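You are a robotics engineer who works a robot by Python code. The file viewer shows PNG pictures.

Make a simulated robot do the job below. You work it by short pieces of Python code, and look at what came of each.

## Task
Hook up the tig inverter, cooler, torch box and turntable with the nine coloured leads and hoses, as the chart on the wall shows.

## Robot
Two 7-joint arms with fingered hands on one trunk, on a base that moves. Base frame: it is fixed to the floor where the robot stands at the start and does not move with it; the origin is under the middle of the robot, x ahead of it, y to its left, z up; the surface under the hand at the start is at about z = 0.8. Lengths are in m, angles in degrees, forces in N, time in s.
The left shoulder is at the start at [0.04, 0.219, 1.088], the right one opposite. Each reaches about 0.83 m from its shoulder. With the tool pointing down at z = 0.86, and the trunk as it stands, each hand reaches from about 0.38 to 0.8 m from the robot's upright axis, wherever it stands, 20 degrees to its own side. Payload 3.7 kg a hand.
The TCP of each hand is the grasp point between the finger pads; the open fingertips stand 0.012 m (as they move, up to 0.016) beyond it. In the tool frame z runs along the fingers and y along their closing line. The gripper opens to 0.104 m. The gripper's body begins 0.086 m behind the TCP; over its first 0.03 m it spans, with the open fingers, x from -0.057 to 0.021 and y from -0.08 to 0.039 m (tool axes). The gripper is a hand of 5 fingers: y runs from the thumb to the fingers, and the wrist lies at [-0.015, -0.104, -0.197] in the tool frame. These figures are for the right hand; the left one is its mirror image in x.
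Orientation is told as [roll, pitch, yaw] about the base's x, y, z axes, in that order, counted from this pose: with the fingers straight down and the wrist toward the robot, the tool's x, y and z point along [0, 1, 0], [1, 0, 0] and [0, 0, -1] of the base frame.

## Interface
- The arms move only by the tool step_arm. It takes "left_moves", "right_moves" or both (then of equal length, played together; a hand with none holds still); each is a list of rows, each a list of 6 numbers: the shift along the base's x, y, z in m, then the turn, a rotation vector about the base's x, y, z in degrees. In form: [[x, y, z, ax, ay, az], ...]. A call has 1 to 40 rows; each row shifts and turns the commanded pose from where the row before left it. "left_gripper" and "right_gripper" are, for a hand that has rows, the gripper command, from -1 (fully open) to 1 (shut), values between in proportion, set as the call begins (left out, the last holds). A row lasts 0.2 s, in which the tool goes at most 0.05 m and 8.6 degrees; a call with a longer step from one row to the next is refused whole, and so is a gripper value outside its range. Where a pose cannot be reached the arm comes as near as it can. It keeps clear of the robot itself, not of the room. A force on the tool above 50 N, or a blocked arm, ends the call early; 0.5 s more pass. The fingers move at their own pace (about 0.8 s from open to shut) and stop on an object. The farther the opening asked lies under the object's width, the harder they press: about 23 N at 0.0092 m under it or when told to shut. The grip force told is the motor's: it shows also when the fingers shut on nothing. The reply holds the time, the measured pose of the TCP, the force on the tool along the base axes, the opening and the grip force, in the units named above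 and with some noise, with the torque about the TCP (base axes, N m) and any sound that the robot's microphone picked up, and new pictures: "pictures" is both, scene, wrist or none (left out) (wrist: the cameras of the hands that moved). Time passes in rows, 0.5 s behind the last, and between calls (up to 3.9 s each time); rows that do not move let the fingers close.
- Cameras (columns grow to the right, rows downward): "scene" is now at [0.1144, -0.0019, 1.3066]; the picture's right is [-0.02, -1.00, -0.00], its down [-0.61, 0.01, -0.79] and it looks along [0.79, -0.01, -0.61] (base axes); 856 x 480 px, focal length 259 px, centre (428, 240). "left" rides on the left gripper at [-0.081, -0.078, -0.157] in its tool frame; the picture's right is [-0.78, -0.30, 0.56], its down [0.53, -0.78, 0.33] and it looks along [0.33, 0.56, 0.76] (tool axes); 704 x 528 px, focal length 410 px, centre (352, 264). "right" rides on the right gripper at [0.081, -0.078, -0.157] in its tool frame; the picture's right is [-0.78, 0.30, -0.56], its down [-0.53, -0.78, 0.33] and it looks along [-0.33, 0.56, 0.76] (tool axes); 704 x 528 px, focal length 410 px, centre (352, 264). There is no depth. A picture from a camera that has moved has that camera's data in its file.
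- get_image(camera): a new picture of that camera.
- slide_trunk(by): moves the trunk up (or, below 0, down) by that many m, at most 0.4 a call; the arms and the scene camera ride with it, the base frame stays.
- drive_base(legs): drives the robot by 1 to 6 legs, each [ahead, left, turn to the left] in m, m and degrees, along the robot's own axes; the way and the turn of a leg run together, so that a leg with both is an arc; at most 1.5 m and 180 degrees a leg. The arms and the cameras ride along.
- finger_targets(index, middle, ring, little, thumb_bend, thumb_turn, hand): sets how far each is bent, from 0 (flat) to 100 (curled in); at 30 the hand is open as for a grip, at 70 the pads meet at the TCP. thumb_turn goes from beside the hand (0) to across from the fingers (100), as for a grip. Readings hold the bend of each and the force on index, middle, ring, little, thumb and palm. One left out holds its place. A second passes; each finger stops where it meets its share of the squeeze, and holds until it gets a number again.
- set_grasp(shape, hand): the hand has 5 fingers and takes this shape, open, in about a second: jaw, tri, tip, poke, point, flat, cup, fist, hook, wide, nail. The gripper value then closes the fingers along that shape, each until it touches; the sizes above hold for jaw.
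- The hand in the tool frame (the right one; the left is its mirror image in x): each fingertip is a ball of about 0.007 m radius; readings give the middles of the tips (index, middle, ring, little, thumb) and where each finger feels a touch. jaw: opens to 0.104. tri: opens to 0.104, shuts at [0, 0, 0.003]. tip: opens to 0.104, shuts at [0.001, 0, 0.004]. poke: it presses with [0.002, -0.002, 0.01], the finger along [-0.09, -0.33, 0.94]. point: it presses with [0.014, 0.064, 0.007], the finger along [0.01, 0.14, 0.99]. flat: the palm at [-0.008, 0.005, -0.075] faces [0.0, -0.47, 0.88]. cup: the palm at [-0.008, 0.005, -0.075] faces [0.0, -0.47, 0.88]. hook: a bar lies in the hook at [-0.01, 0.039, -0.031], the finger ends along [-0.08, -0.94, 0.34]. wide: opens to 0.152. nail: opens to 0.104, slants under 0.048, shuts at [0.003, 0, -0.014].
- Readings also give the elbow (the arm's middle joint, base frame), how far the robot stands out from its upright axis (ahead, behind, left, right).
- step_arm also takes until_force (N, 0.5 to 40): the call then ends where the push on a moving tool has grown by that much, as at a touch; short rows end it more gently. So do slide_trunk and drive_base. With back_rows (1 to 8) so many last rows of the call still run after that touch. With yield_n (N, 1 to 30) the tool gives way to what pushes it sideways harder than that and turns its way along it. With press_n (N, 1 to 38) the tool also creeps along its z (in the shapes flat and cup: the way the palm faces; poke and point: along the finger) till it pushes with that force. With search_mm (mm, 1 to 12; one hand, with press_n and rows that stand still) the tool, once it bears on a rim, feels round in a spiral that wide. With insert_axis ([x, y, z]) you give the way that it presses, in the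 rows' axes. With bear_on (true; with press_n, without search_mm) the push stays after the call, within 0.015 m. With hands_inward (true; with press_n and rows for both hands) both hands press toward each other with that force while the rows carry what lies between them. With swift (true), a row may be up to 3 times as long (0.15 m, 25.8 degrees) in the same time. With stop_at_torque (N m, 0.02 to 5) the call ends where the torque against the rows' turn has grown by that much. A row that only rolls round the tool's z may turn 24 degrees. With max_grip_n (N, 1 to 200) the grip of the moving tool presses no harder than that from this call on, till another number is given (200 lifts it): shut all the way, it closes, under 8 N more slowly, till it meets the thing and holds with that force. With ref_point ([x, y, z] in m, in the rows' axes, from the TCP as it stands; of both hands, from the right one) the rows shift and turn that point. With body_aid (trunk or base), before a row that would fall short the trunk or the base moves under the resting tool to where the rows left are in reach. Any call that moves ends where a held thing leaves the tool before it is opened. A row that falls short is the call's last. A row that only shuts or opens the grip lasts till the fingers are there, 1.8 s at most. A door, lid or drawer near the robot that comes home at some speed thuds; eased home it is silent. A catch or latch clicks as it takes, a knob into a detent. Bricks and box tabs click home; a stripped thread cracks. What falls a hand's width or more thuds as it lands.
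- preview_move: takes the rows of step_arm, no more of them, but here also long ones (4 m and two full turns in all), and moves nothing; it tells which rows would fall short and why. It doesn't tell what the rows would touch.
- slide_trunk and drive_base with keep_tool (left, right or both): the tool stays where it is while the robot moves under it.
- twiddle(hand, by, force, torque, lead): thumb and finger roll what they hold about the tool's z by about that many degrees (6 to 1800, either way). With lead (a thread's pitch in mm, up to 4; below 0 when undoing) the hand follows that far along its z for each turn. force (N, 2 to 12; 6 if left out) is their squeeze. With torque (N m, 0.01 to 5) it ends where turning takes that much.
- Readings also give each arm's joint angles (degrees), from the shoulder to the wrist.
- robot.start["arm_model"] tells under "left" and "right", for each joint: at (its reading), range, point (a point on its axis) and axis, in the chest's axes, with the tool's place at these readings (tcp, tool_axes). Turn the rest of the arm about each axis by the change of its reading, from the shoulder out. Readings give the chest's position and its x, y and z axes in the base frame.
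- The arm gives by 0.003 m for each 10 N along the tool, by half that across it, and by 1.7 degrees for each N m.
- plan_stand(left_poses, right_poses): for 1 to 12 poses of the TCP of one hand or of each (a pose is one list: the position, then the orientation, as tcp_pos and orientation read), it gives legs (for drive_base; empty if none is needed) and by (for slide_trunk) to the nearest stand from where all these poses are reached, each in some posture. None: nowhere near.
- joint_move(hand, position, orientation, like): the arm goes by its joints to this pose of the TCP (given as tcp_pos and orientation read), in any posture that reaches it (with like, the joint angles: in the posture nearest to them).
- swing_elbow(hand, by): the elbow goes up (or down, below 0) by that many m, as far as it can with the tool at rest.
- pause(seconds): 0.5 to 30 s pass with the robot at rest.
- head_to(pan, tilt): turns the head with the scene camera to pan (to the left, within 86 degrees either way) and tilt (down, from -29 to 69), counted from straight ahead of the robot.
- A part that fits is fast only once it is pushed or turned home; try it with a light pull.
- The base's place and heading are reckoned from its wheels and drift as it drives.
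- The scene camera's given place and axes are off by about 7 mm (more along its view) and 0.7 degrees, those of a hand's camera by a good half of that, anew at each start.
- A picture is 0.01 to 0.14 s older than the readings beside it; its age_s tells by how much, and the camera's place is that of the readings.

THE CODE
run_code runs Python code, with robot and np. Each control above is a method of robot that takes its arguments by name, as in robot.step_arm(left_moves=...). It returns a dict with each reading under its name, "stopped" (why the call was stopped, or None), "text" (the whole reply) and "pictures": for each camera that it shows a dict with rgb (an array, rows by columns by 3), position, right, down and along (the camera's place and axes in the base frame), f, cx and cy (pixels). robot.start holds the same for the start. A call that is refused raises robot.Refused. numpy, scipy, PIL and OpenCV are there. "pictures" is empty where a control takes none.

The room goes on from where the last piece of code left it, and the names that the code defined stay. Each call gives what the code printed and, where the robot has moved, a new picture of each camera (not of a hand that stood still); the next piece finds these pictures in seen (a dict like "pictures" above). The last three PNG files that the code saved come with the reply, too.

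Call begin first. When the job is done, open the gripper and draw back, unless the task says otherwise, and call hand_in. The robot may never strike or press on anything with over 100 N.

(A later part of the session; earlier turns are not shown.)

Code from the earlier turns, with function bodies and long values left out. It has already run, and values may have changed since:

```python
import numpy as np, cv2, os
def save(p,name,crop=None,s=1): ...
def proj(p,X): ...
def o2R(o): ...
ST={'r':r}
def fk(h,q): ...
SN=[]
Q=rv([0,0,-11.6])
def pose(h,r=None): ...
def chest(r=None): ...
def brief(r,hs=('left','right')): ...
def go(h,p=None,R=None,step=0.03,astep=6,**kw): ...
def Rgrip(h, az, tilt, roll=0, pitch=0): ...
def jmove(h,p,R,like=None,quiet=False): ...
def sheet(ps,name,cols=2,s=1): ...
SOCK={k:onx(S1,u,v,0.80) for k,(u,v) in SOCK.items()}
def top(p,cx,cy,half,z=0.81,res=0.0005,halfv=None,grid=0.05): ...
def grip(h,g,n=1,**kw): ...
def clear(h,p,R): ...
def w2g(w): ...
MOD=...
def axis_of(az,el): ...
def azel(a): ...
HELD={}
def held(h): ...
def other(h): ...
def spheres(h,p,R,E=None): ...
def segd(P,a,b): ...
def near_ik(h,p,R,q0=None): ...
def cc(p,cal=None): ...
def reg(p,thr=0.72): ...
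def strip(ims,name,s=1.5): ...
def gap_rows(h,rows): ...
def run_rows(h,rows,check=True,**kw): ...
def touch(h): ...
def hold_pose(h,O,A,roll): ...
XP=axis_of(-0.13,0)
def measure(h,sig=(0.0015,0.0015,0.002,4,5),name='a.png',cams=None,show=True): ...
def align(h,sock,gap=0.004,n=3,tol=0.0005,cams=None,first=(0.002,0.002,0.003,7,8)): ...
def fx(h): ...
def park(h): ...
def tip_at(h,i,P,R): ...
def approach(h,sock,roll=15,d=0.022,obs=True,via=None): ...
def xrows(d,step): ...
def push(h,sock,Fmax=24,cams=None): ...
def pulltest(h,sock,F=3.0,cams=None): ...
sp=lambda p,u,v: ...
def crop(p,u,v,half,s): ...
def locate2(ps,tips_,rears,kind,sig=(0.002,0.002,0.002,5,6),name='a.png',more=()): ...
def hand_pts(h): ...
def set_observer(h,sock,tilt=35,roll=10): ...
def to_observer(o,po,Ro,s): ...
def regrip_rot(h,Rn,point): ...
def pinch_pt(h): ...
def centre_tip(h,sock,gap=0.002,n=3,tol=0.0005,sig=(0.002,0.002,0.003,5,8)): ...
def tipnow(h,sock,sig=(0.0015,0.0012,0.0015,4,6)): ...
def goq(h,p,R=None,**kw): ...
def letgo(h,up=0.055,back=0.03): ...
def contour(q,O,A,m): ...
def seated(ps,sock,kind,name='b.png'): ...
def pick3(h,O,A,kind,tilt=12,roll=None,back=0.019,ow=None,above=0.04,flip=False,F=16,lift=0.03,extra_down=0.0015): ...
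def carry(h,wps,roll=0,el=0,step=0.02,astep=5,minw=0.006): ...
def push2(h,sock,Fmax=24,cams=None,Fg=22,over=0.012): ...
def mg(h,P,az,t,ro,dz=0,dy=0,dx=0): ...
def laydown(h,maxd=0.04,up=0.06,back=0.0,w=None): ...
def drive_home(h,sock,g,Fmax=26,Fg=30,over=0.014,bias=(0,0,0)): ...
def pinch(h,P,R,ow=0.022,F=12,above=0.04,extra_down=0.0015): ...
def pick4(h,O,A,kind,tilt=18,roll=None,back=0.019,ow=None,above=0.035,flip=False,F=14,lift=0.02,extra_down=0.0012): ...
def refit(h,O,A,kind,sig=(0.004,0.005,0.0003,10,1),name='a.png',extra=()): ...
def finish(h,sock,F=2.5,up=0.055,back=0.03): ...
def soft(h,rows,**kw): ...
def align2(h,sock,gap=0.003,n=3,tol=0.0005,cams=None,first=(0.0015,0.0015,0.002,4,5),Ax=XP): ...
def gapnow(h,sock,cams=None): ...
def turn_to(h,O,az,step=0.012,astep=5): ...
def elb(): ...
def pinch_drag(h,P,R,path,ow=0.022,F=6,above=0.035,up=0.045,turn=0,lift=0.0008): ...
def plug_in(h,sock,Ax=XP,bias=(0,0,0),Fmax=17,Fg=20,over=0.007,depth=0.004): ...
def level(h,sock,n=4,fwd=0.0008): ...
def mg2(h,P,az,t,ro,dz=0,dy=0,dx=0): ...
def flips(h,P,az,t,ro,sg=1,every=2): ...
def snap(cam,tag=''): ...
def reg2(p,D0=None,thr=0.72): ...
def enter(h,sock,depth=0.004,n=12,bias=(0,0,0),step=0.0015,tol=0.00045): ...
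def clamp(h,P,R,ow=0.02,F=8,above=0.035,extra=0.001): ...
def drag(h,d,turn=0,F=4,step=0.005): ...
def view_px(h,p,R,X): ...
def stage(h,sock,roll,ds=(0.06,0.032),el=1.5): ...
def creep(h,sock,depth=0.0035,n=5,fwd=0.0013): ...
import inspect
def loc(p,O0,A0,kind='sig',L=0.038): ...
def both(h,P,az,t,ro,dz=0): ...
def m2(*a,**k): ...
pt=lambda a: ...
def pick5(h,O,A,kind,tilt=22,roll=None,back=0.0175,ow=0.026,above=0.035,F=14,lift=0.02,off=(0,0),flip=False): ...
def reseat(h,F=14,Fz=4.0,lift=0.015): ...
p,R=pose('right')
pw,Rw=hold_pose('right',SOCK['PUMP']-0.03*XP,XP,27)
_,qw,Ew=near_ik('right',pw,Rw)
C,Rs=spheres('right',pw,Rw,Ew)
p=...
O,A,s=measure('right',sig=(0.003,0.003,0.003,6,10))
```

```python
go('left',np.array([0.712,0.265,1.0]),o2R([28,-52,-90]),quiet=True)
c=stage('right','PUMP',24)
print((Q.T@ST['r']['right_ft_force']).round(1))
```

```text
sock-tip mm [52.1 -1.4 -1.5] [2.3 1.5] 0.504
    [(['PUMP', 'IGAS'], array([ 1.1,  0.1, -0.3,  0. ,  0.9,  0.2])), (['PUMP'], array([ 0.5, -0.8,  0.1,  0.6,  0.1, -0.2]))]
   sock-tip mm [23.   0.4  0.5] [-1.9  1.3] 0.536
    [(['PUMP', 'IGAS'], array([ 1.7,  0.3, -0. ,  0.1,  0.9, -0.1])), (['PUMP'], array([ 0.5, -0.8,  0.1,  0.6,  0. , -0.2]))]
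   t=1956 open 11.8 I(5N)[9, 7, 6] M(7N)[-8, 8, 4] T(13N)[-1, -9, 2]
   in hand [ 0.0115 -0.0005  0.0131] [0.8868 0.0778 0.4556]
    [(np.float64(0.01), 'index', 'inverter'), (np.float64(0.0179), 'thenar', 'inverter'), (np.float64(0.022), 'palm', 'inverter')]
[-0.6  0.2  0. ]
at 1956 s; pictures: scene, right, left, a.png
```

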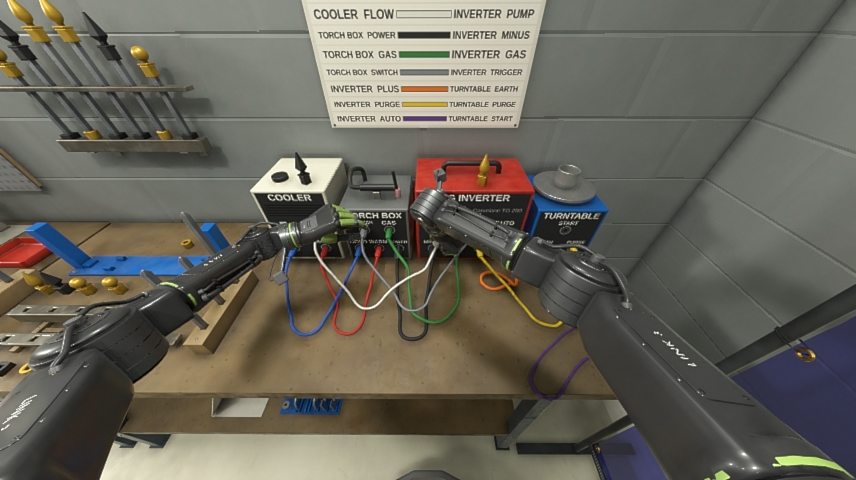

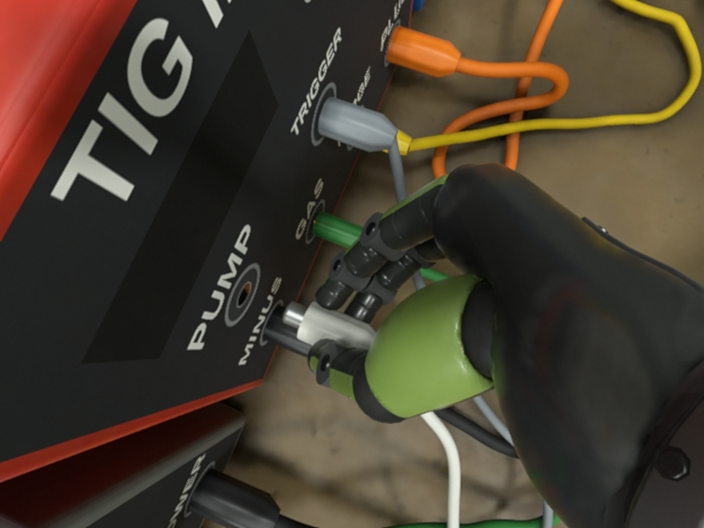

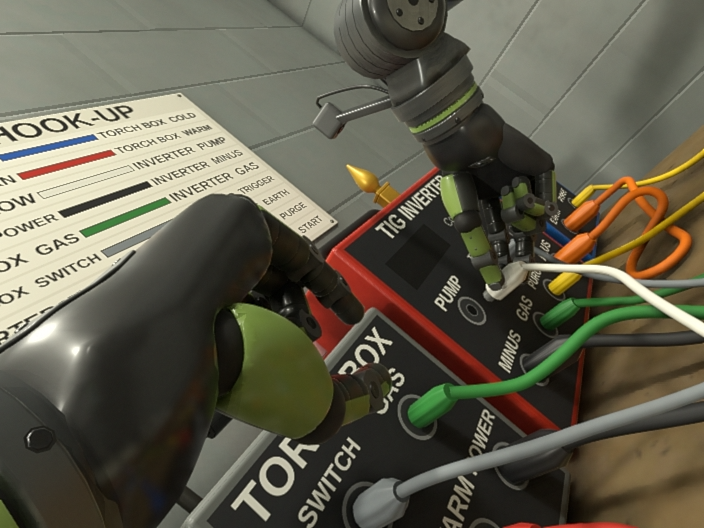

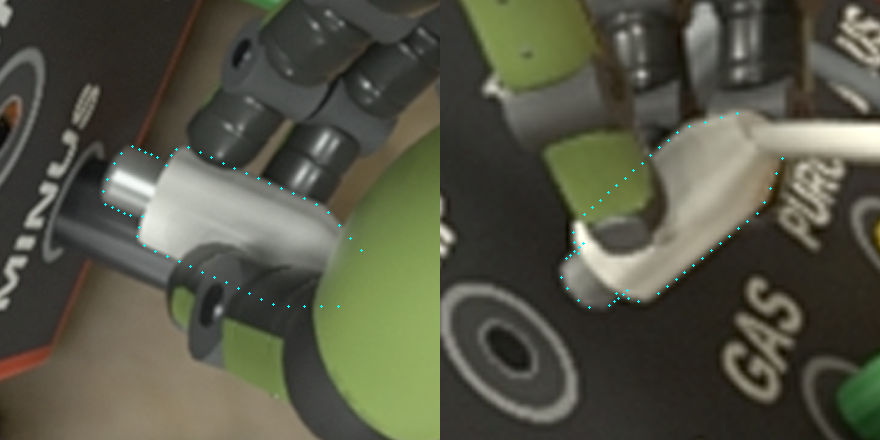

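```python
ok=plug_in('right','PUMP',Ax=axis_of(0,0.5),depth=0.003,Fmax=16);print(ok)
```

```text
tip err mm [19.   0.5  0.5] az,el [-2.   1.2] score 0.534
   tip err mm [0.6 0.7 0.2] az,el [-0.2 -0.2] score 0.523
   tip [4.5 0.6 0.2] [0.5 0. ] F [0.1 0.4 0.1] 0.517 [1, 0]
   tip [ 1.6  0.7 -1.4] [-1.8  2.3] F [ 0.2 -1.2  1.3] 0.472 [0, 0]
   tip [ 1.1 -0.6 -1.2] [-0.2  3.6] F [-2.  -2.   1.5] 0.478 [0, 0]
   tip [ 1.3 -0.6 -0.9] [-0.5  4.5] F [-0.8 -1.4  2.1] 0.489 [0, 0]
   tip [ 2.6  0.6 -1.1] [-1.5  6.9] F [-1.1 -2.1  2.3] 0.469 [0, 0]
   tip [ 1.7  0.2 -0.6] [-0.   8.3] F [-3.5 -1.3  3.8] 0.485 [0, 0]
   tip [ 1.7  0.1 -1.1] [-0.8  8.1] F [ 0.8 -1.8  3.8] 0.485 [0, 0]
   tip [ 2.1  0.3 -0.9] [-1.4  8.6] F [ 0.4 -1.1  4.8] 0.506 [0, 0]
   tip [ 1.4 -1.4  5.7] [0.2 1.2] F [ 0.4  0.3 -0.5] 0.45 [0, 0]
   tip [0.7 0.3 2.9] [-0.4 -2.4] F [-1.  -0.4  0.8] 0.47 [0, 0]
   tip [ 1.5 -2.1 -0.5] [ 2.5 -2.3] F [-0.4  0.4  0.5] 0.467 [0, 0]
   tip [ 1.5 -0.6  1.3] [ 1.2 -3.2] F [-0.3  0.4 -0.1] 0.47 [0, 0]
NOT ENTERED
False
at 1963 s; pictures: scene, right, b.png, a.png
```

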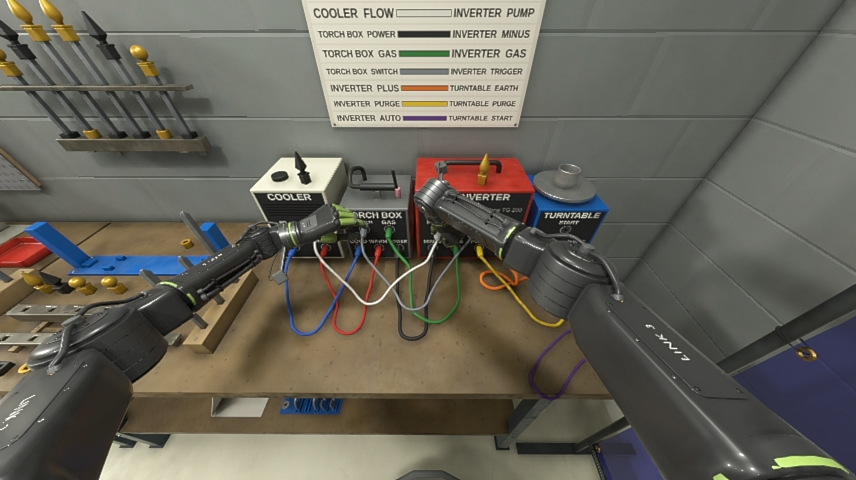

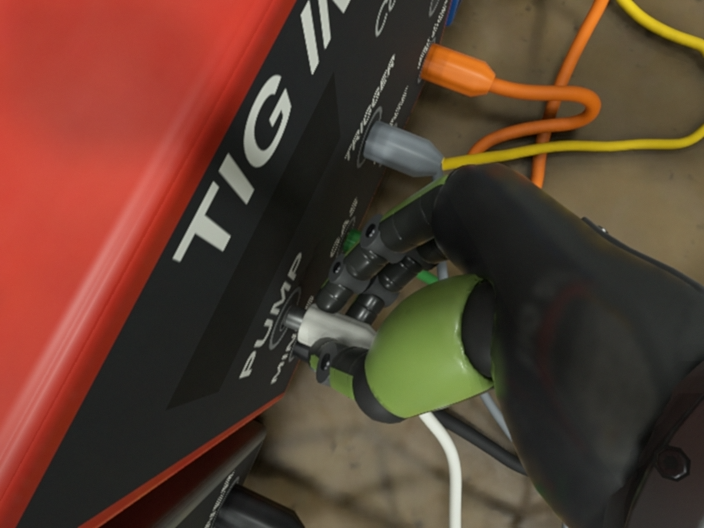

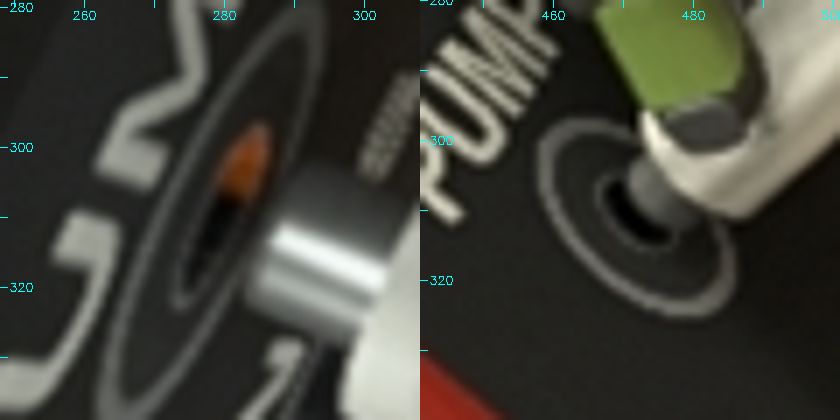

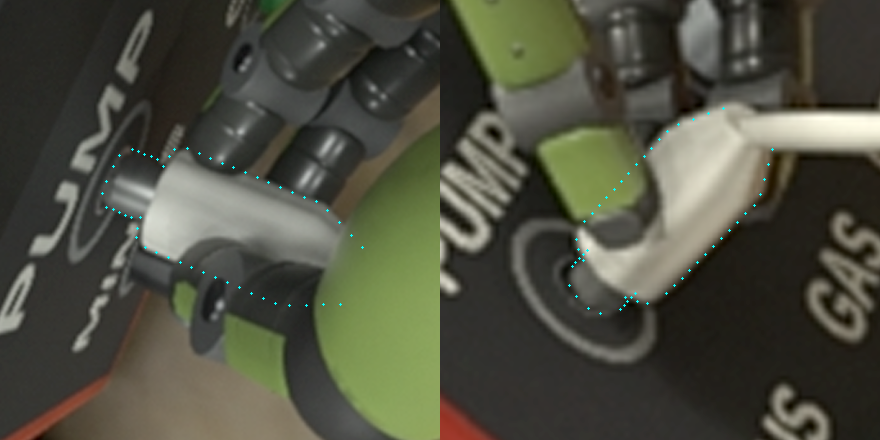

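```python
run_rows('right',[[-0.003,0,0,0,0,0]]*3+[[0]*6],check=False,quiet=True)
O,A=tipnow('right','PUMP');print([(p['rings'],(SN[p['id']]['D']*1000).round(1)) for p in HELD['right']['ps']]);touch('right')
align2('right','PUMP',gap=0.007,n=3,Ax=axis_of(0,0.5),tol=0.0006)
print([(p['rings'],(SN[p['id']]['D']*1000).round(1)) for p in HELD['right']['ps']])
ps=HELD['right']['ps'];ims=[]
for p in ps:
    u=np.ravel(proj(p,SOCK['PUMP']))[:2];print(u)
    ims.append(crop(p,u[0],u[1],30,9))
sheet(ims,'b.png',2)
```

```text
sock-tip mm [ 9.   1.1 -0. ] [ 1.4 -3.2] 0.523
[(['PUMP'], array([ 0.8, -0.1, -0.1,  0.3,  0.5, -0.1])), (['PUMP'], array([ 0.6, -1. ,  0.1,  0.7,  0.1, -0.2]))]
   t=1964 open 10.5 I(5N)[8, 7, 6] M(7N)[-9, 9, 2] T(12N)[-1, -8, 4]
   tip err mm [ 1.6  1.1 -0.1] az,el [ 1.7 -2.8] score 0.53
   tip err mm [ 1.4 -0.1  0.5] az,el [-0.8 -0.8] score 0.511
   tip err mm [-0.5  0.4  0.1] az,el [0.7 0.7] score 0.519
[(['PUMP'], array([ 0.6,  0.2,  0.6, -0.3,  0.4,  0.1])), ([], array([ 0.6, -1. ,  0.1,  0.7,  0.1, -0.2]))]
[286.3652 324.8631]
[471.5256 309.7276]
at 1965 s; pictures: scene, right, a.png, b.png
```

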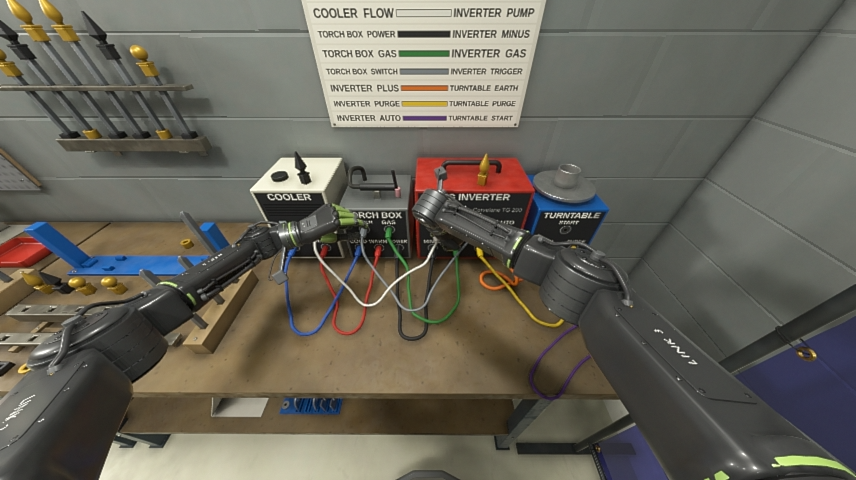

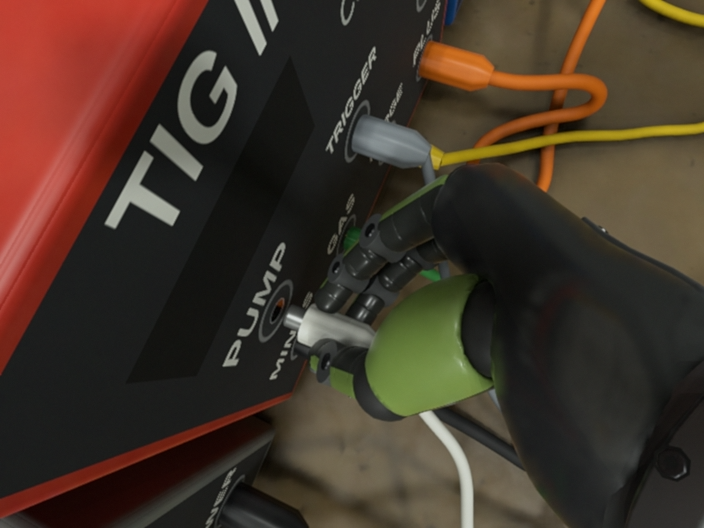

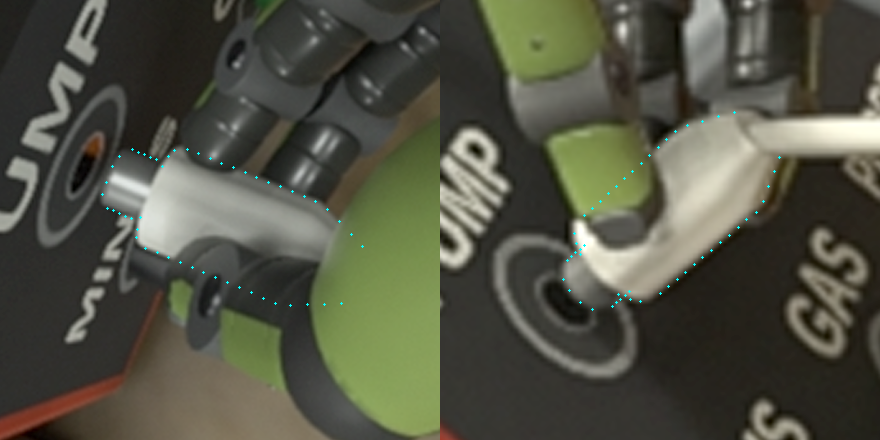

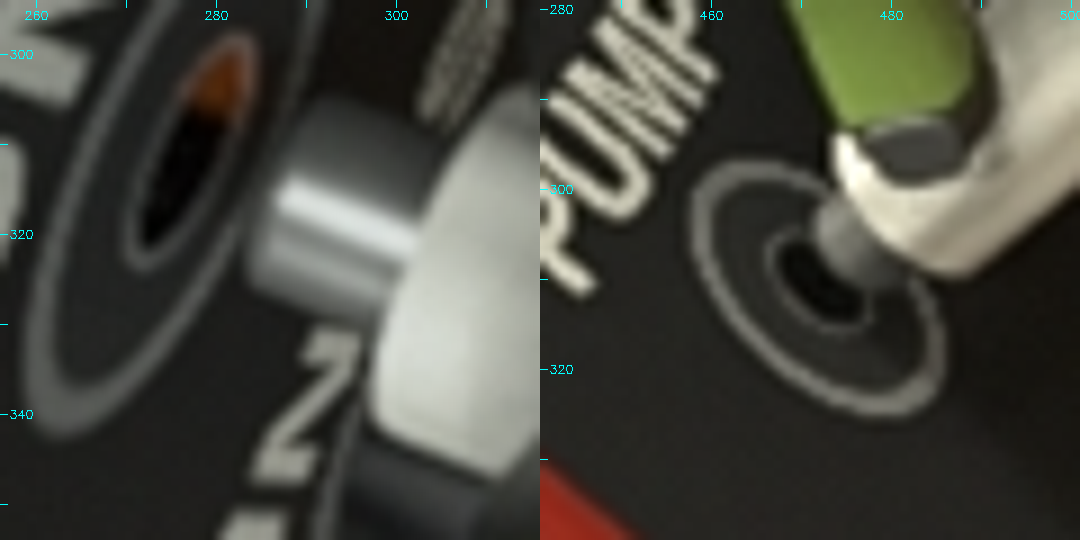

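```python
def straight(h,sock,dist,bias=(0,0),Fstop=3.5,step=0.0015):
    n=int(round(dist/step))
    for i in range(n):
        d=step*XP+(np.array([0,bias[0],bias[1]]) if i==0 else 0)
        r=run_rows(h,[list(d)+[0,0,0],[0]*6,[0]*6],check=False,quiet=True);F=Q.T@r[h+'_ft_force']
        g=level(h,sock,n=0)
        if F[0]<-Fstop:break
    touch(h);return g
g=straight('right','PUMP',0.012,bias=(0.0002,0.0007))
```

```text
gap [14.3 -3.1 -0.5] [-0.7 -1. ] grip off [ 0.  -3.3 -0.8] F [-0.4  0.  -0.6] 0.495
   gap [12.2 -1.3 -1. ] [1.8 0.4] grip off [ 0.  -0.8 -0.9] F [0.5 0.9 0.2] 0.509
   gap [10.8 -1.9 -0.7] [-2.6 -0.9] grip off [ 0.  -2.7 -0.9] F [-1.2  0.6 -0.4] 0.503
   gap [10.4 -2.  -0.5] [-2.4 -2.7] grip off [ 0.  -2.7 -1.3] F [-0.6 -0.2  0.3] 0.517
   gap [10.8 -3.3 -0.7] [-1.7 -2.1] grip off [ 0.  -3.8 -1.4] F [-2.3 -0.9 -0.5] 0.508
   gap [ 8.3 -0.7 -0.4] [-3.1 -2.6] grip off [ 0.  -1.7 -1.2] F [-4.1 -0.8 -1.7] 0.498
   t=1970 open 10.6 I(5N)[7, 6, 6] M(9N)[-9, 7, 3] T(13N)[-2, -9, 4]
at 1970 s; pictures: scene, right, a.png
```

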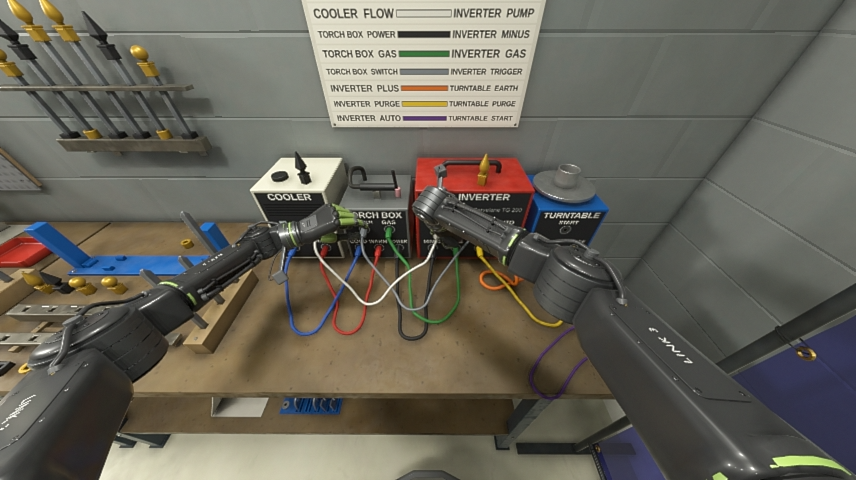

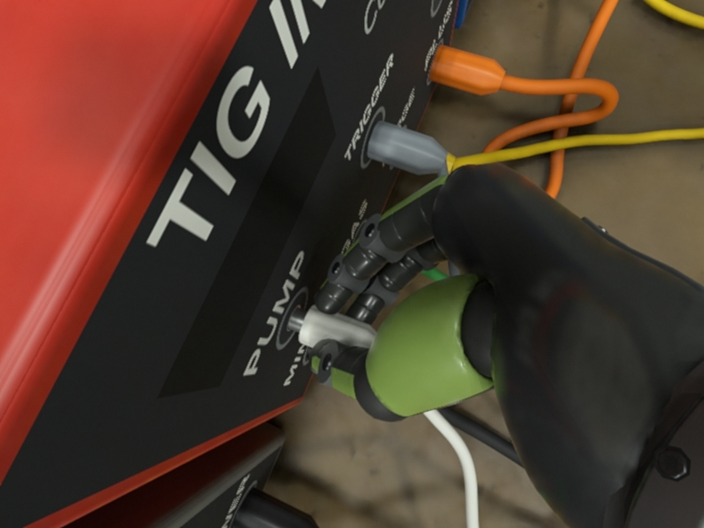

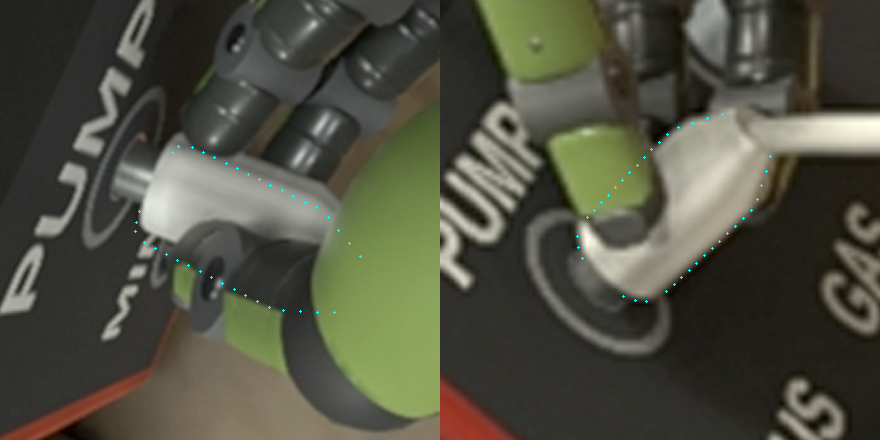

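```python
def zoom(h,sock,name='b.png',half=26,s=11):
    ps=[snap(h),snap(other(h))];ims=[]
    for p in ps:
        u=np.ravel(proj(cc(p),SOCK[sock]))[:2];print(u.round(1),p['rings'],(SN[p['id']]['D']*1000).round(1))
        ims.append(crop(p,u[0],u[1],half,s))
    sheet(ims,name,2);return ps
ps=zoom('right','PUMP');brief(ST['r'])
```

```text
[292.5 319.5] [] [ 0.6  0.2  0.6 -0.3  0.4  0.1]
[471.8 311.1] [] [ 0.6 -1.   0.1  0.7  0.1 -0.2]
left pos [0.7116 0.2645 1.0013] ori [ 27.8 -52.  -89.9] F [-0.1 -0.8  0.6] T [-0.01 -0.   -0.01] open 0.0236 gf 0.0 elb [0.35 0.5  1.11] q [62, 40, -71, 51, -6, 60, 56]
right pos [0.7727 0.0621 0.9421] ori [ 34.5  23.5 -83.7] F [-4.1 -0.8 -1.7] T [-0.04  0.03  0.  ] open 0.0106 gf 14.4 elb [ 0.42 -0.12  1.14] q [75, 2, -78, 49, 40, -79, 151]
at 1970 s; pictures: b.png
```

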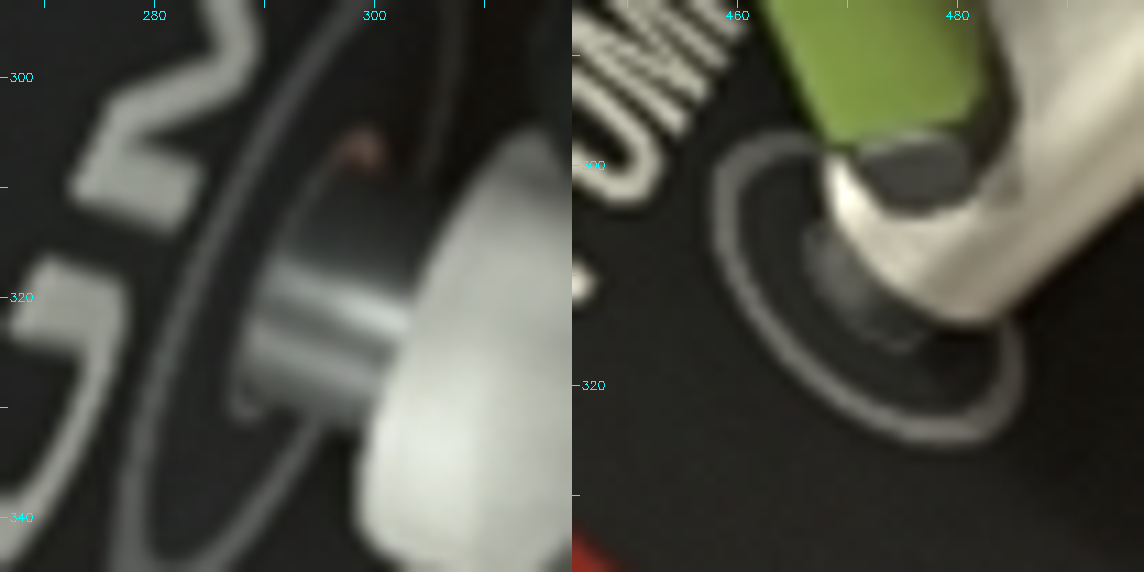

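```python
r=run_rows('right',[[0.0005,-0.001,-0.0008,0,0,0],[0]*6,[0]*6],check=False,quiet=True);g=level('right','PUMP',n=0)
ok=drive_home('right','PUMP',0.0072,Fmax=17,Fg=19,over=0.007)
if ok: finish('right','PUMP')
```

```text
gap [ 8.7 -1.7  0.1] [-1.9 -2.2] grip off [ 0.  -2.3 -0.6] F [-3.4 -0.1  0.1] 0.513
   +4.5 F [-7.1 -2.7  1.5]   t=1972 open 10.1 I(8N)[6, 6, 5] M(11N)[-9, 8, 3] T(18N)[-2, -9, 4]
   +7.5 F [-10.9  -1.6   1.9]   t=1972 open 10.5 I(8N)[8, 6, 5] M(13N)[-8, 8, 3] T(20N)[-2, -9, 3]
  >> heard: snap
   +10.5 F [-12.5  -1.3   1.3]   t=1973 open 10.6 I(13N)[8, 6, 6] M(12N)[-8, 8, 3] T(19N)[-1, -10, 3]
   face gap mm [ 2.5 -1.8 -1.2] [-1.5 -3.1] score 0.5
   snap True
   pull [2.7 1.  1.1]
   PUMP seated: gap mm [ 0.9  0.2 -0.7] [ 1.9 -0.5] 0.736
at 1979 s; pictures: scene, right, a.png, b.png
```

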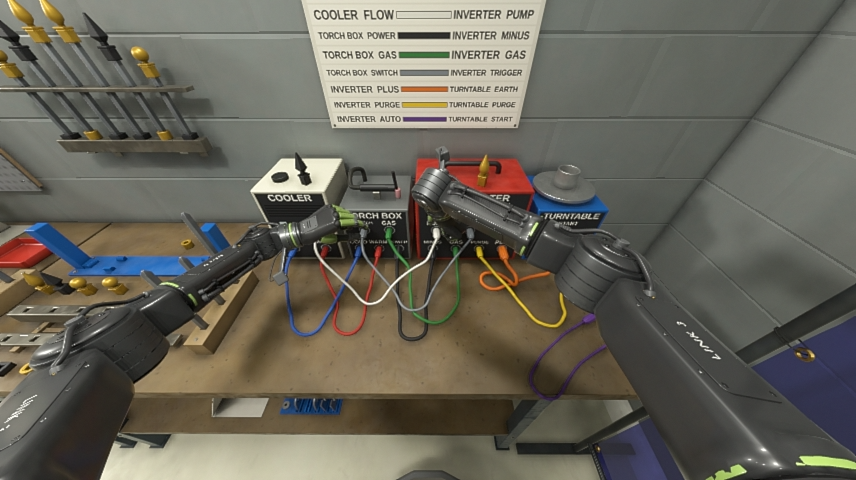

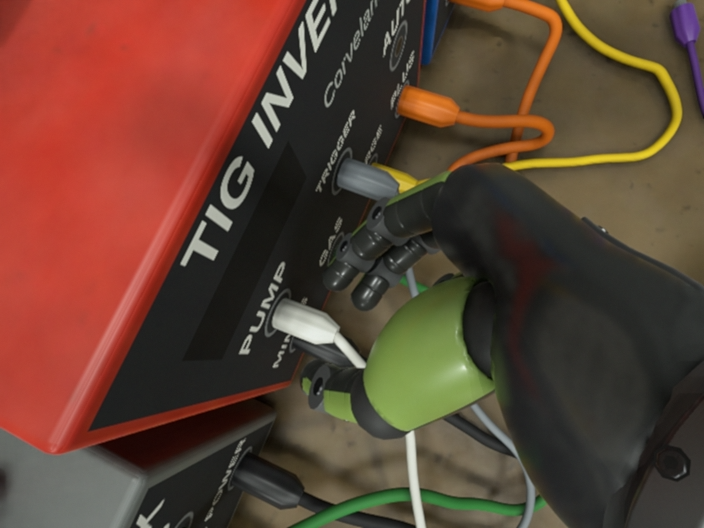

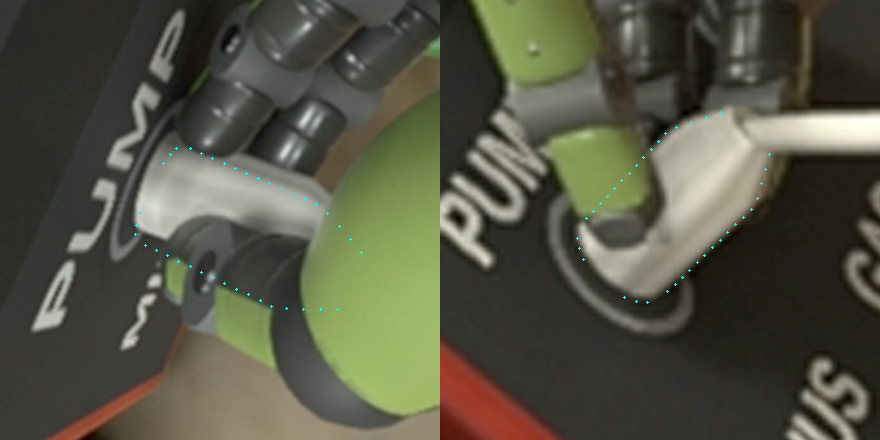

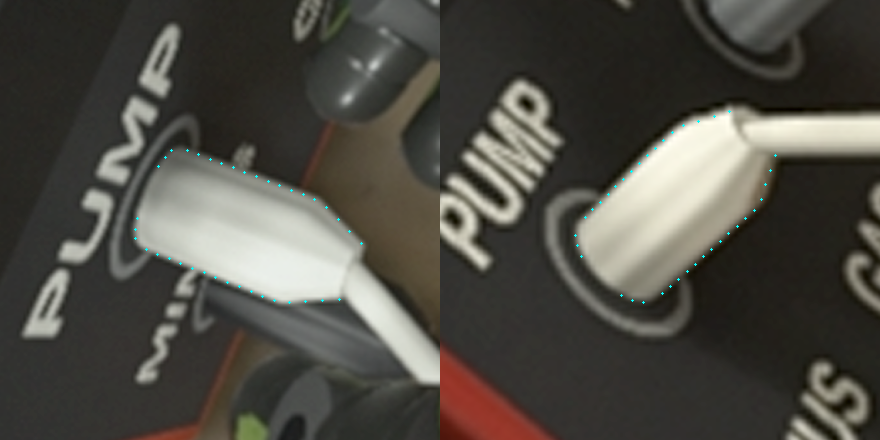

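```python
p,R=pose('right');go('right',p+[-0.09,-0.06,0.04],R,quiet=True)
p,R=pose('left');go('left',p+[-0.08,0.03,0.06],R,quiet=True)
go('right',np.array([0.58,-0.12,1.04]),Rgrip('right',10,22,roll=10),quiet=True);brief(ST['r'])
pr=snap('right');ps=snap('scene')
save(top(ps,0.58,-0.26,0.25,res=0.0005),'a.png');save(top(pr,0.58,-0.26,0.25,res=0.0005),'b.png')
for P in ((0.58,-0.345,0.81),(0.526,-0.405,0.81)):
    for sg in (1,-1): flips('right',np.array(P),-60,22,-7,sg=sg,every=2)
```

```text
left pos [0.6309 0.2937 1.0621] ori [ 27.9 -52.  -90. ] F [-0.5  0.4  0.3] T [0.03 0.01 0.03] open 0.0236 gf 0.1 elb [0.27 0.57 1.14] q [59, 60, -69, 81, -4, 50, 60]
right pos [ 0.5799 -0.1216  1.0406] ori [ 22.   10.1 -80.2] F [-0.1  0.9 -0.4] T [-0.    0.01  0.05] open 0.0324 gf 0.0 elb [ 0.36 -0.33  1.19] q [82, 43, -78, 114, 56, -112, 151]
[ 0.58  -0.345  0.81 ] -60
     [ 44   8   0  42 143 110 -37] m 4 [ 0.35 -0.17  1.01]
     [ 45   1  18  42 122 105 -42] m 10 [ 0.36 -0.14  1.01]
     [ 49  -5  37  42 103  98 -45] m 17 [ 0.37 -0.11  1.02]
     [ 54 -10  57  42  85  90 -45] m 13 [ 0.38 -0.09  1.04]
     [ 60 -12  77  42  66  83 -43] m 10 [ 0.4  -0.08  1.07]
     [ 67 -13  97  42  47  77 -39] m 10 [ 0.41 -0.08  1.1 ]
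     [ 74 -11 117  42  27  73 -33] m 12 [ 0.42 -0.09  1.13]
     [ 80  -6 137  42   6  70 -25] m 10 [ 0.43 -0.11  1.15]
     [  80   22 -137   42  -84   90   -1] m 10 [ 0.41 -0.24  1.15]
     [  74   26 -116   42 -103   98   -2] m 17 [ 0.4  -0.25  1.13]
     [  66   28  -93   42 -122  105   -5] m 10 [ 0.39 -0.26  1.1 ]
     [  58   27  -71   42 -142  110  -10] m 4 [ 0.37 -0.26  1.07]
     [  52   24  -50   42 -163  114  -17] m 0 [ 0.36 -0.24  1.05]
     [ 45  12 -10  42 153 112 -33] m 2 [ 0.35 -0.19  1.01]
[ 0.58  -0.345  0.81 ] -60
     [  44    8    0   42  -37 -110  143] m 4 [ 0.35 -0.17  1.01]
     [  45    1   18   42  -58 -105  138] m 10 [ 0.36 -0.14  1.01]
     [ 49  -5  37  42 -77 -98 135] m 17 [ 0.37 -0.11  1.02]
     [ 54 -10  57  42 -95 -90 135] m 13 [ 0.38 -0.09  1.04]
     [  60  -12   77   42 -114  -83  137] m 10 [ 0.4  -0.08  1.07]
     [  67  -13   97   42 -133  -77  141] m 10 [ 0.41 -0.08  1.1 ]
     [  74  -11  117   42 -153  -73  147] m 10 [ 0.42 -0.09  1.13]
     [  58   27  -71   42   38 -110  170] m 1 [ 0.37 -0.26  1.07]
     [  52   24  -50   42   17 -114  163] m 1 [ 0.36 -0.24  1.05]
     [  47   18  -29   42   -5 -114  155] m 0 [ 0.36 -0.22  1.03]
     [  45   12  -10   42  -27 -112  147] m 2 [ 0.35 -0.19  1.01]
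[ 0.526 -0.405  0.81 ] -60
     [ 32  15   3  61 144 113 -45] m 2 [ 0.3  -0.21  0.97]
     [ 34   5  21  61 124 105 -53] m 9 [ 0.31 -0.17  0.97]
     [ 39  -3  38  61 107  96 -57] m 19 [ 0.33 -0.12  0.99]
     [ 46 -10  56  61  89  85 -59] m 13 [ 0.36 -0.09  1.01]
     [ 55 -14  76  61  72  75 -57] m 9 [ 0.38 -0.07  1.05]
     [ 65 -14  96  61  53  66 -52] m 8 [ 0.4  -0.07  1.09]
     [ 75 -12 115  61  32  59 -44] m 11 [ 0.42 -0.08  1.13]
     [ 83  -6 134  61   9  55 -32] m 12 [ 0.43 -0.11  1.17]
     [  87   34 -144   61  -86   83    4] m 2 [ 0.39 -0.3   1.19]
     [  78   40 -122   61 -103   94    3] m 21 [ 0.37 -0.32  1.16]
     [  65   43  -96   61 -121  103   -1] m 11 [ 0.34 -0.33  1.12]
     [  52   42  -69   61 -140  111   -8] m 3 [ 0.32 -0.33  1.08]
[ 0.526 -0.405  0.81 ] -60
     [  32   15    3   61  -36 -113  135] m 2 [ 0.3  -0.21  0.97]
     [  34    5   21   61  -56 -105  127] m 9 [ 0.31 -0.17  0.97]
     [ 39  -3  38  61 -73 -96 123] m 19 [ 0.33 -0.12  0.99]
     [ 46 -10  56  61 -91 -85 121] m 13 [ 0.36 -0.09  1.01]
     [  55  -14   76   61 -108  -75  123] m 9 [ 0.38 -0.07  1.05]
     [  65  -14   96   61 -127  -66  128] m 8 [ 0.4  -0.07  1.09]
     [  75  -12  115   61 -148  -59  136] m 11 [ 0.42 -0.08  1.13]
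     [  47   40  -57   61   30 -114  168] m 0 [ 0.31 -0.32  1.05]
at 1985 s; pictures: scene, right, left, a.png, b.png
```

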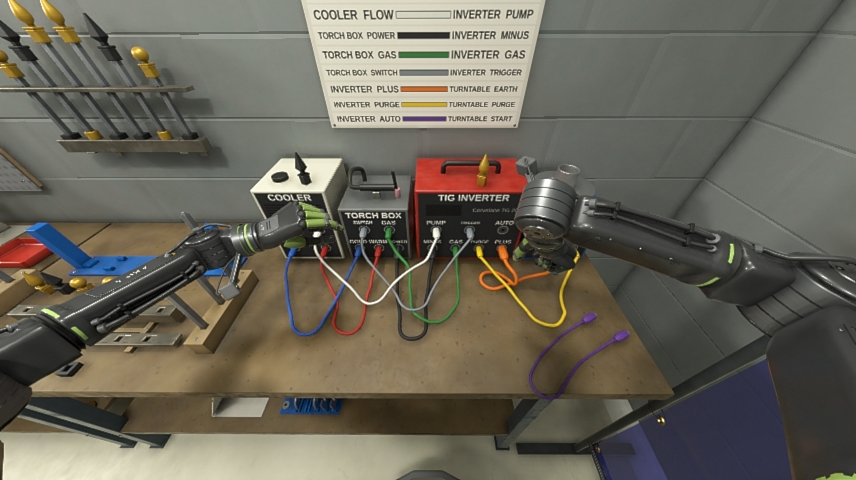

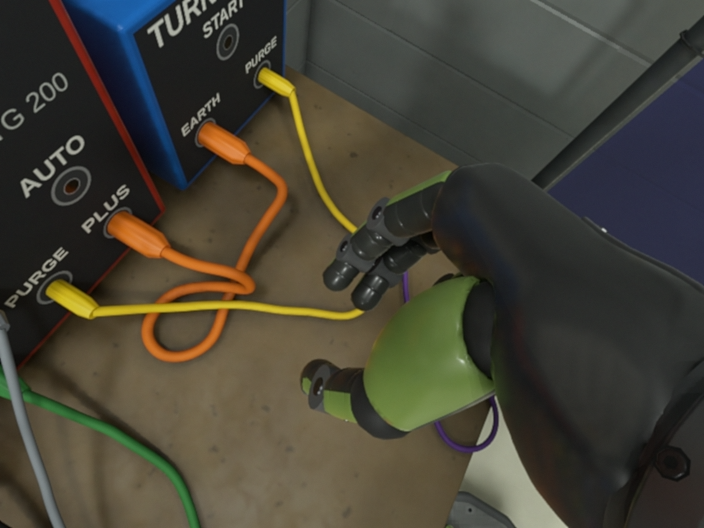

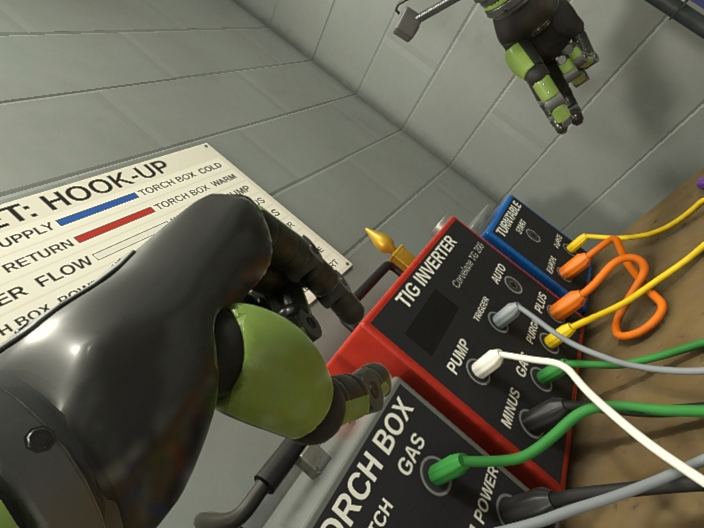

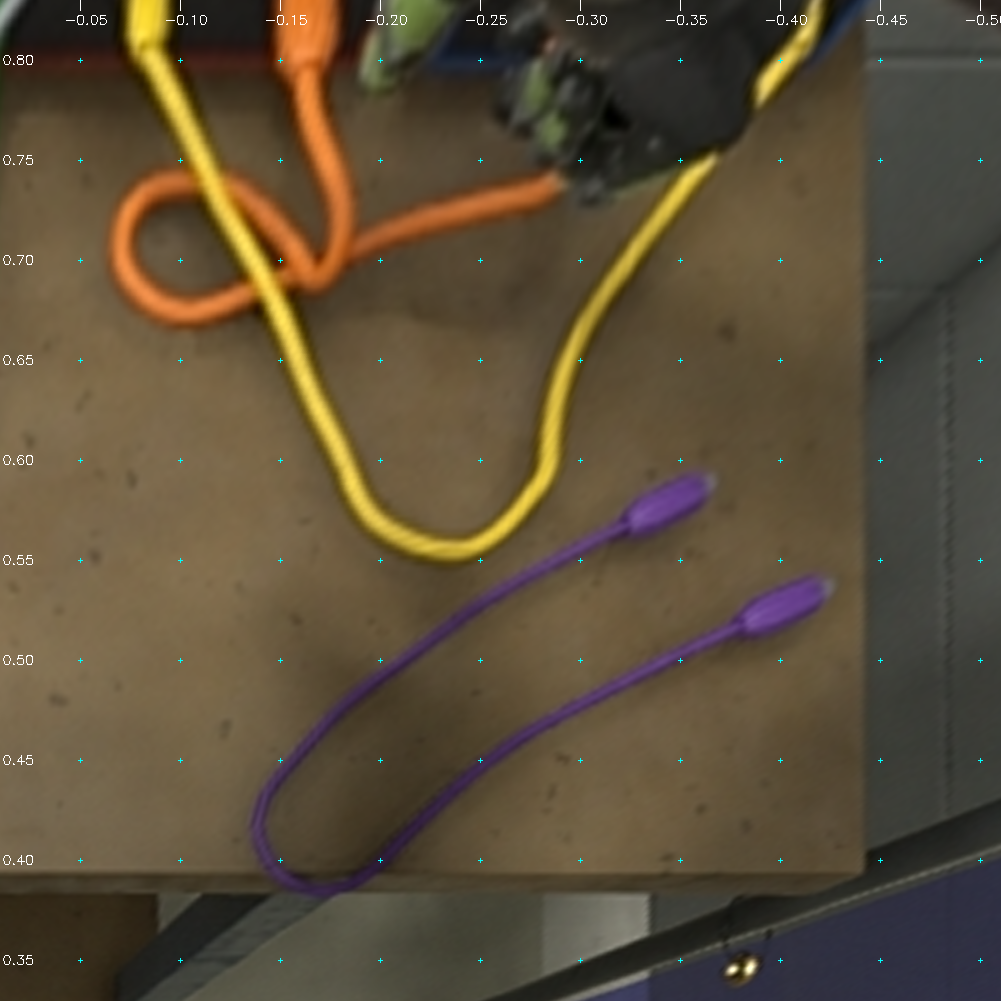

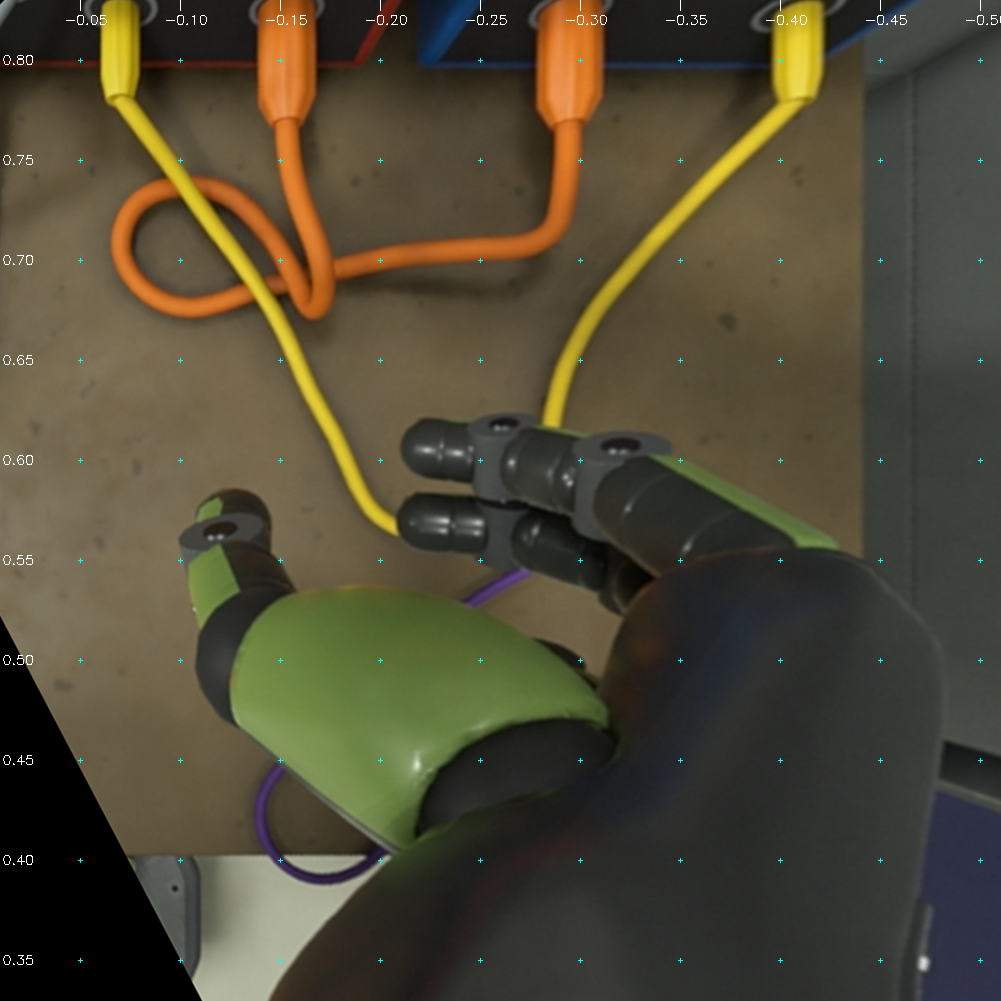

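```python
go('left',np.array([0.52,0.36,1.08]),o2R([20,-35,-90]),quiet=True)
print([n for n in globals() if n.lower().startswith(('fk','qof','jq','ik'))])
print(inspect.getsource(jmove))
q1,m1,E1=flips('right',np.array([0.55,-0.25,1.05]),-10,22,5,sg=1,every=2)
```

```text
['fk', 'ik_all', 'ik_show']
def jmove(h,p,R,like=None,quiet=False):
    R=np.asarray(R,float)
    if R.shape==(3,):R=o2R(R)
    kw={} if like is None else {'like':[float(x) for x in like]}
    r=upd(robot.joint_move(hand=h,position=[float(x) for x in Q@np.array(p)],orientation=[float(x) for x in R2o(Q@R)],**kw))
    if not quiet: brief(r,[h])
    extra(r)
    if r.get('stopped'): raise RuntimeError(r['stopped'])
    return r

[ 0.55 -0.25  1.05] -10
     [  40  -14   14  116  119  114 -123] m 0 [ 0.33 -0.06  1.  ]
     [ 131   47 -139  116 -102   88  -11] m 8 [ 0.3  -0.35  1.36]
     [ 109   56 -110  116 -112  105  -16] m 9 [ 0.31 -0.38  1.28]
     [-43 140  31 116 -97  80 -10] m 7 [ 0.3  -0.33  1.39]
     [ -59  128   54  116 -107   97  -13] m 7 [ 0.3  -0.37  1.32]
at 1986 s; pictures: scene, left
```

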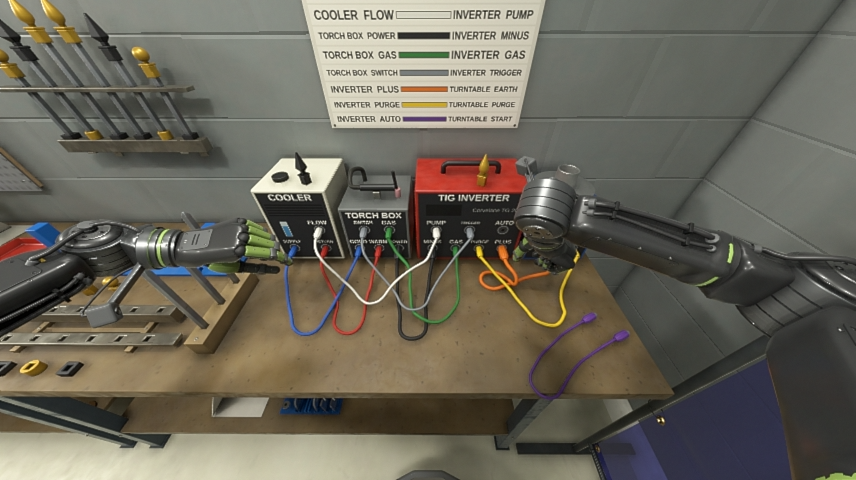

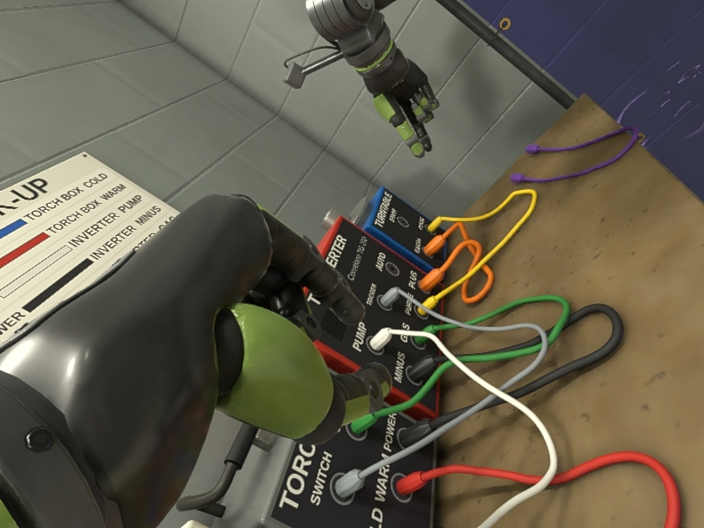

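```python
print([k for k in ST['r'] if 'right' in k])
q2,m2_,E2=flips('right',np.array([0.58,-0.24,0.98]),-20,22,5,sg=1,every=1)
```

```text
(h, q)
['right_tcp_pos', 'right_orientation', 'right_ft_force', 'right_ft_torque', 'right_opening', 'right_finger_force', 'right_shape', 'right_bend', 'right_finger forces', 'right_fingertips', 'right_joint angles', 'right_elbow']
[ 0.58 -0.24  0.98] -20
     [ 34  -8   6 103 127 115 -97] m 0 [ 0.31 -0.09  0.97]
     [  35  -15   13  103  119  108 -101] m 7 [ 0.31 -0.05  0.98]
     [  38  -22   21  103  112  100 -105] m 0 [ 0.32 -0.01  1.  ]
     [ 119   35 -142  103  -98   82    0] m 5 [ 0.36 -0.3   1.34]
     [ 112   41 -131  103 -104   90   -1] m 15 [ 0.36 -0.32  1.31]
     [ 104   45 -119  103 -110   98   -4] m 17 [ 0.35 -0.34  1.27]
     [  94   48 -105  103 -116  105   -7] m 9 [ 0.35 -0.35  1.23]
     [  83   49  -90  103 -124  112  -11] m 2 [ 0.34 -0.35  1.19]
     [-61 145  38 103 -98  82   0] m 2 [ 0.36 -0.3   1.34]
at 1986 s; pictures: none, as the robot has not moved
```

```python
def sweep(h,qs,n=12):
    c,C=chest();worst=[]
    for qa,qb in zip(qs[:-1],qs[1:]):
        for t in np.linspace(0,1,n):
            q=np.array(qa)*(1-t)+np.array(qb)*t;p,R,P,A=fk(h,q);p=c+C@p;R=C@R;E=c+C@P[3]
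            cl=clear(h,p,R)[0];worst.append((round(float(cl[0]),3),cl[1],cl[2],p.round(2),E.round(2)))
    return worst
qn=np.array(ST['r']['right_joint angles']);qt=np.array([104,45,-119,103,-110,98,-4.])
w=sweep('right',[qn,qt]);[print(x) for x in w]
```

```text
(0.207, 'index', 'inverter', array([ 0.58, -0.12,  1.04]), array([ 0.36, -0.33,  1.19]))
(0.137, 'index', 'inverter', array([ 0.64, -0.08,  1.07]), array([ 0.36, -0.33,  1.2 ]))
(0.11, 'index', 'fin1', array([ 0.68, -0.04,  1.11]), array([ 0.36, -0.33,  1.21]))
(0.109, 'curl', 'fin1', array([0.7 , 0.01, 1.15]), array([ 0.36, -0.33,  1.21]))
(0.137, 'curl', 'fin1', array([0.68, 0.05, 1.17]), array([ 0.36, -0.33,  1.22]))
(0.187, 'curl', 'inverter', array([0.65, 0.09, 1.16]), array([ 0.36, -0.33,  1.23]))
(0.199, 'thenar', 'inverter', array([0.62, 0.1 , 1.13]), array([ 0.36, -0.34,  1.24]))
(0.204, 'thenar', 'inverter', array([0.59, 0.08, 1.07]), array([ 0.36, -0.34,  1.24]))
(0.195, 'index', 'table', array([0.57, 0.04, 1.01]), array([ 0.36, -0.34,  1.25]))
(0.153, 'index', 'table', array([ 0.57, -0.04,  0.97]), array([ 0.36, -0.34,  1.26]))
(0.155, 'index', 'table', array([ 0.57, -0.14,  0.96]), array([ 0.36, -0.34,  1.26]))
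(0.183, 'cam', 'inverter', array([ 0.58, -0.24,  0.98]), array([ 0.35, -0.34,  1.27]))
at 1986 s; pictures: none, as the robot has not moved
```

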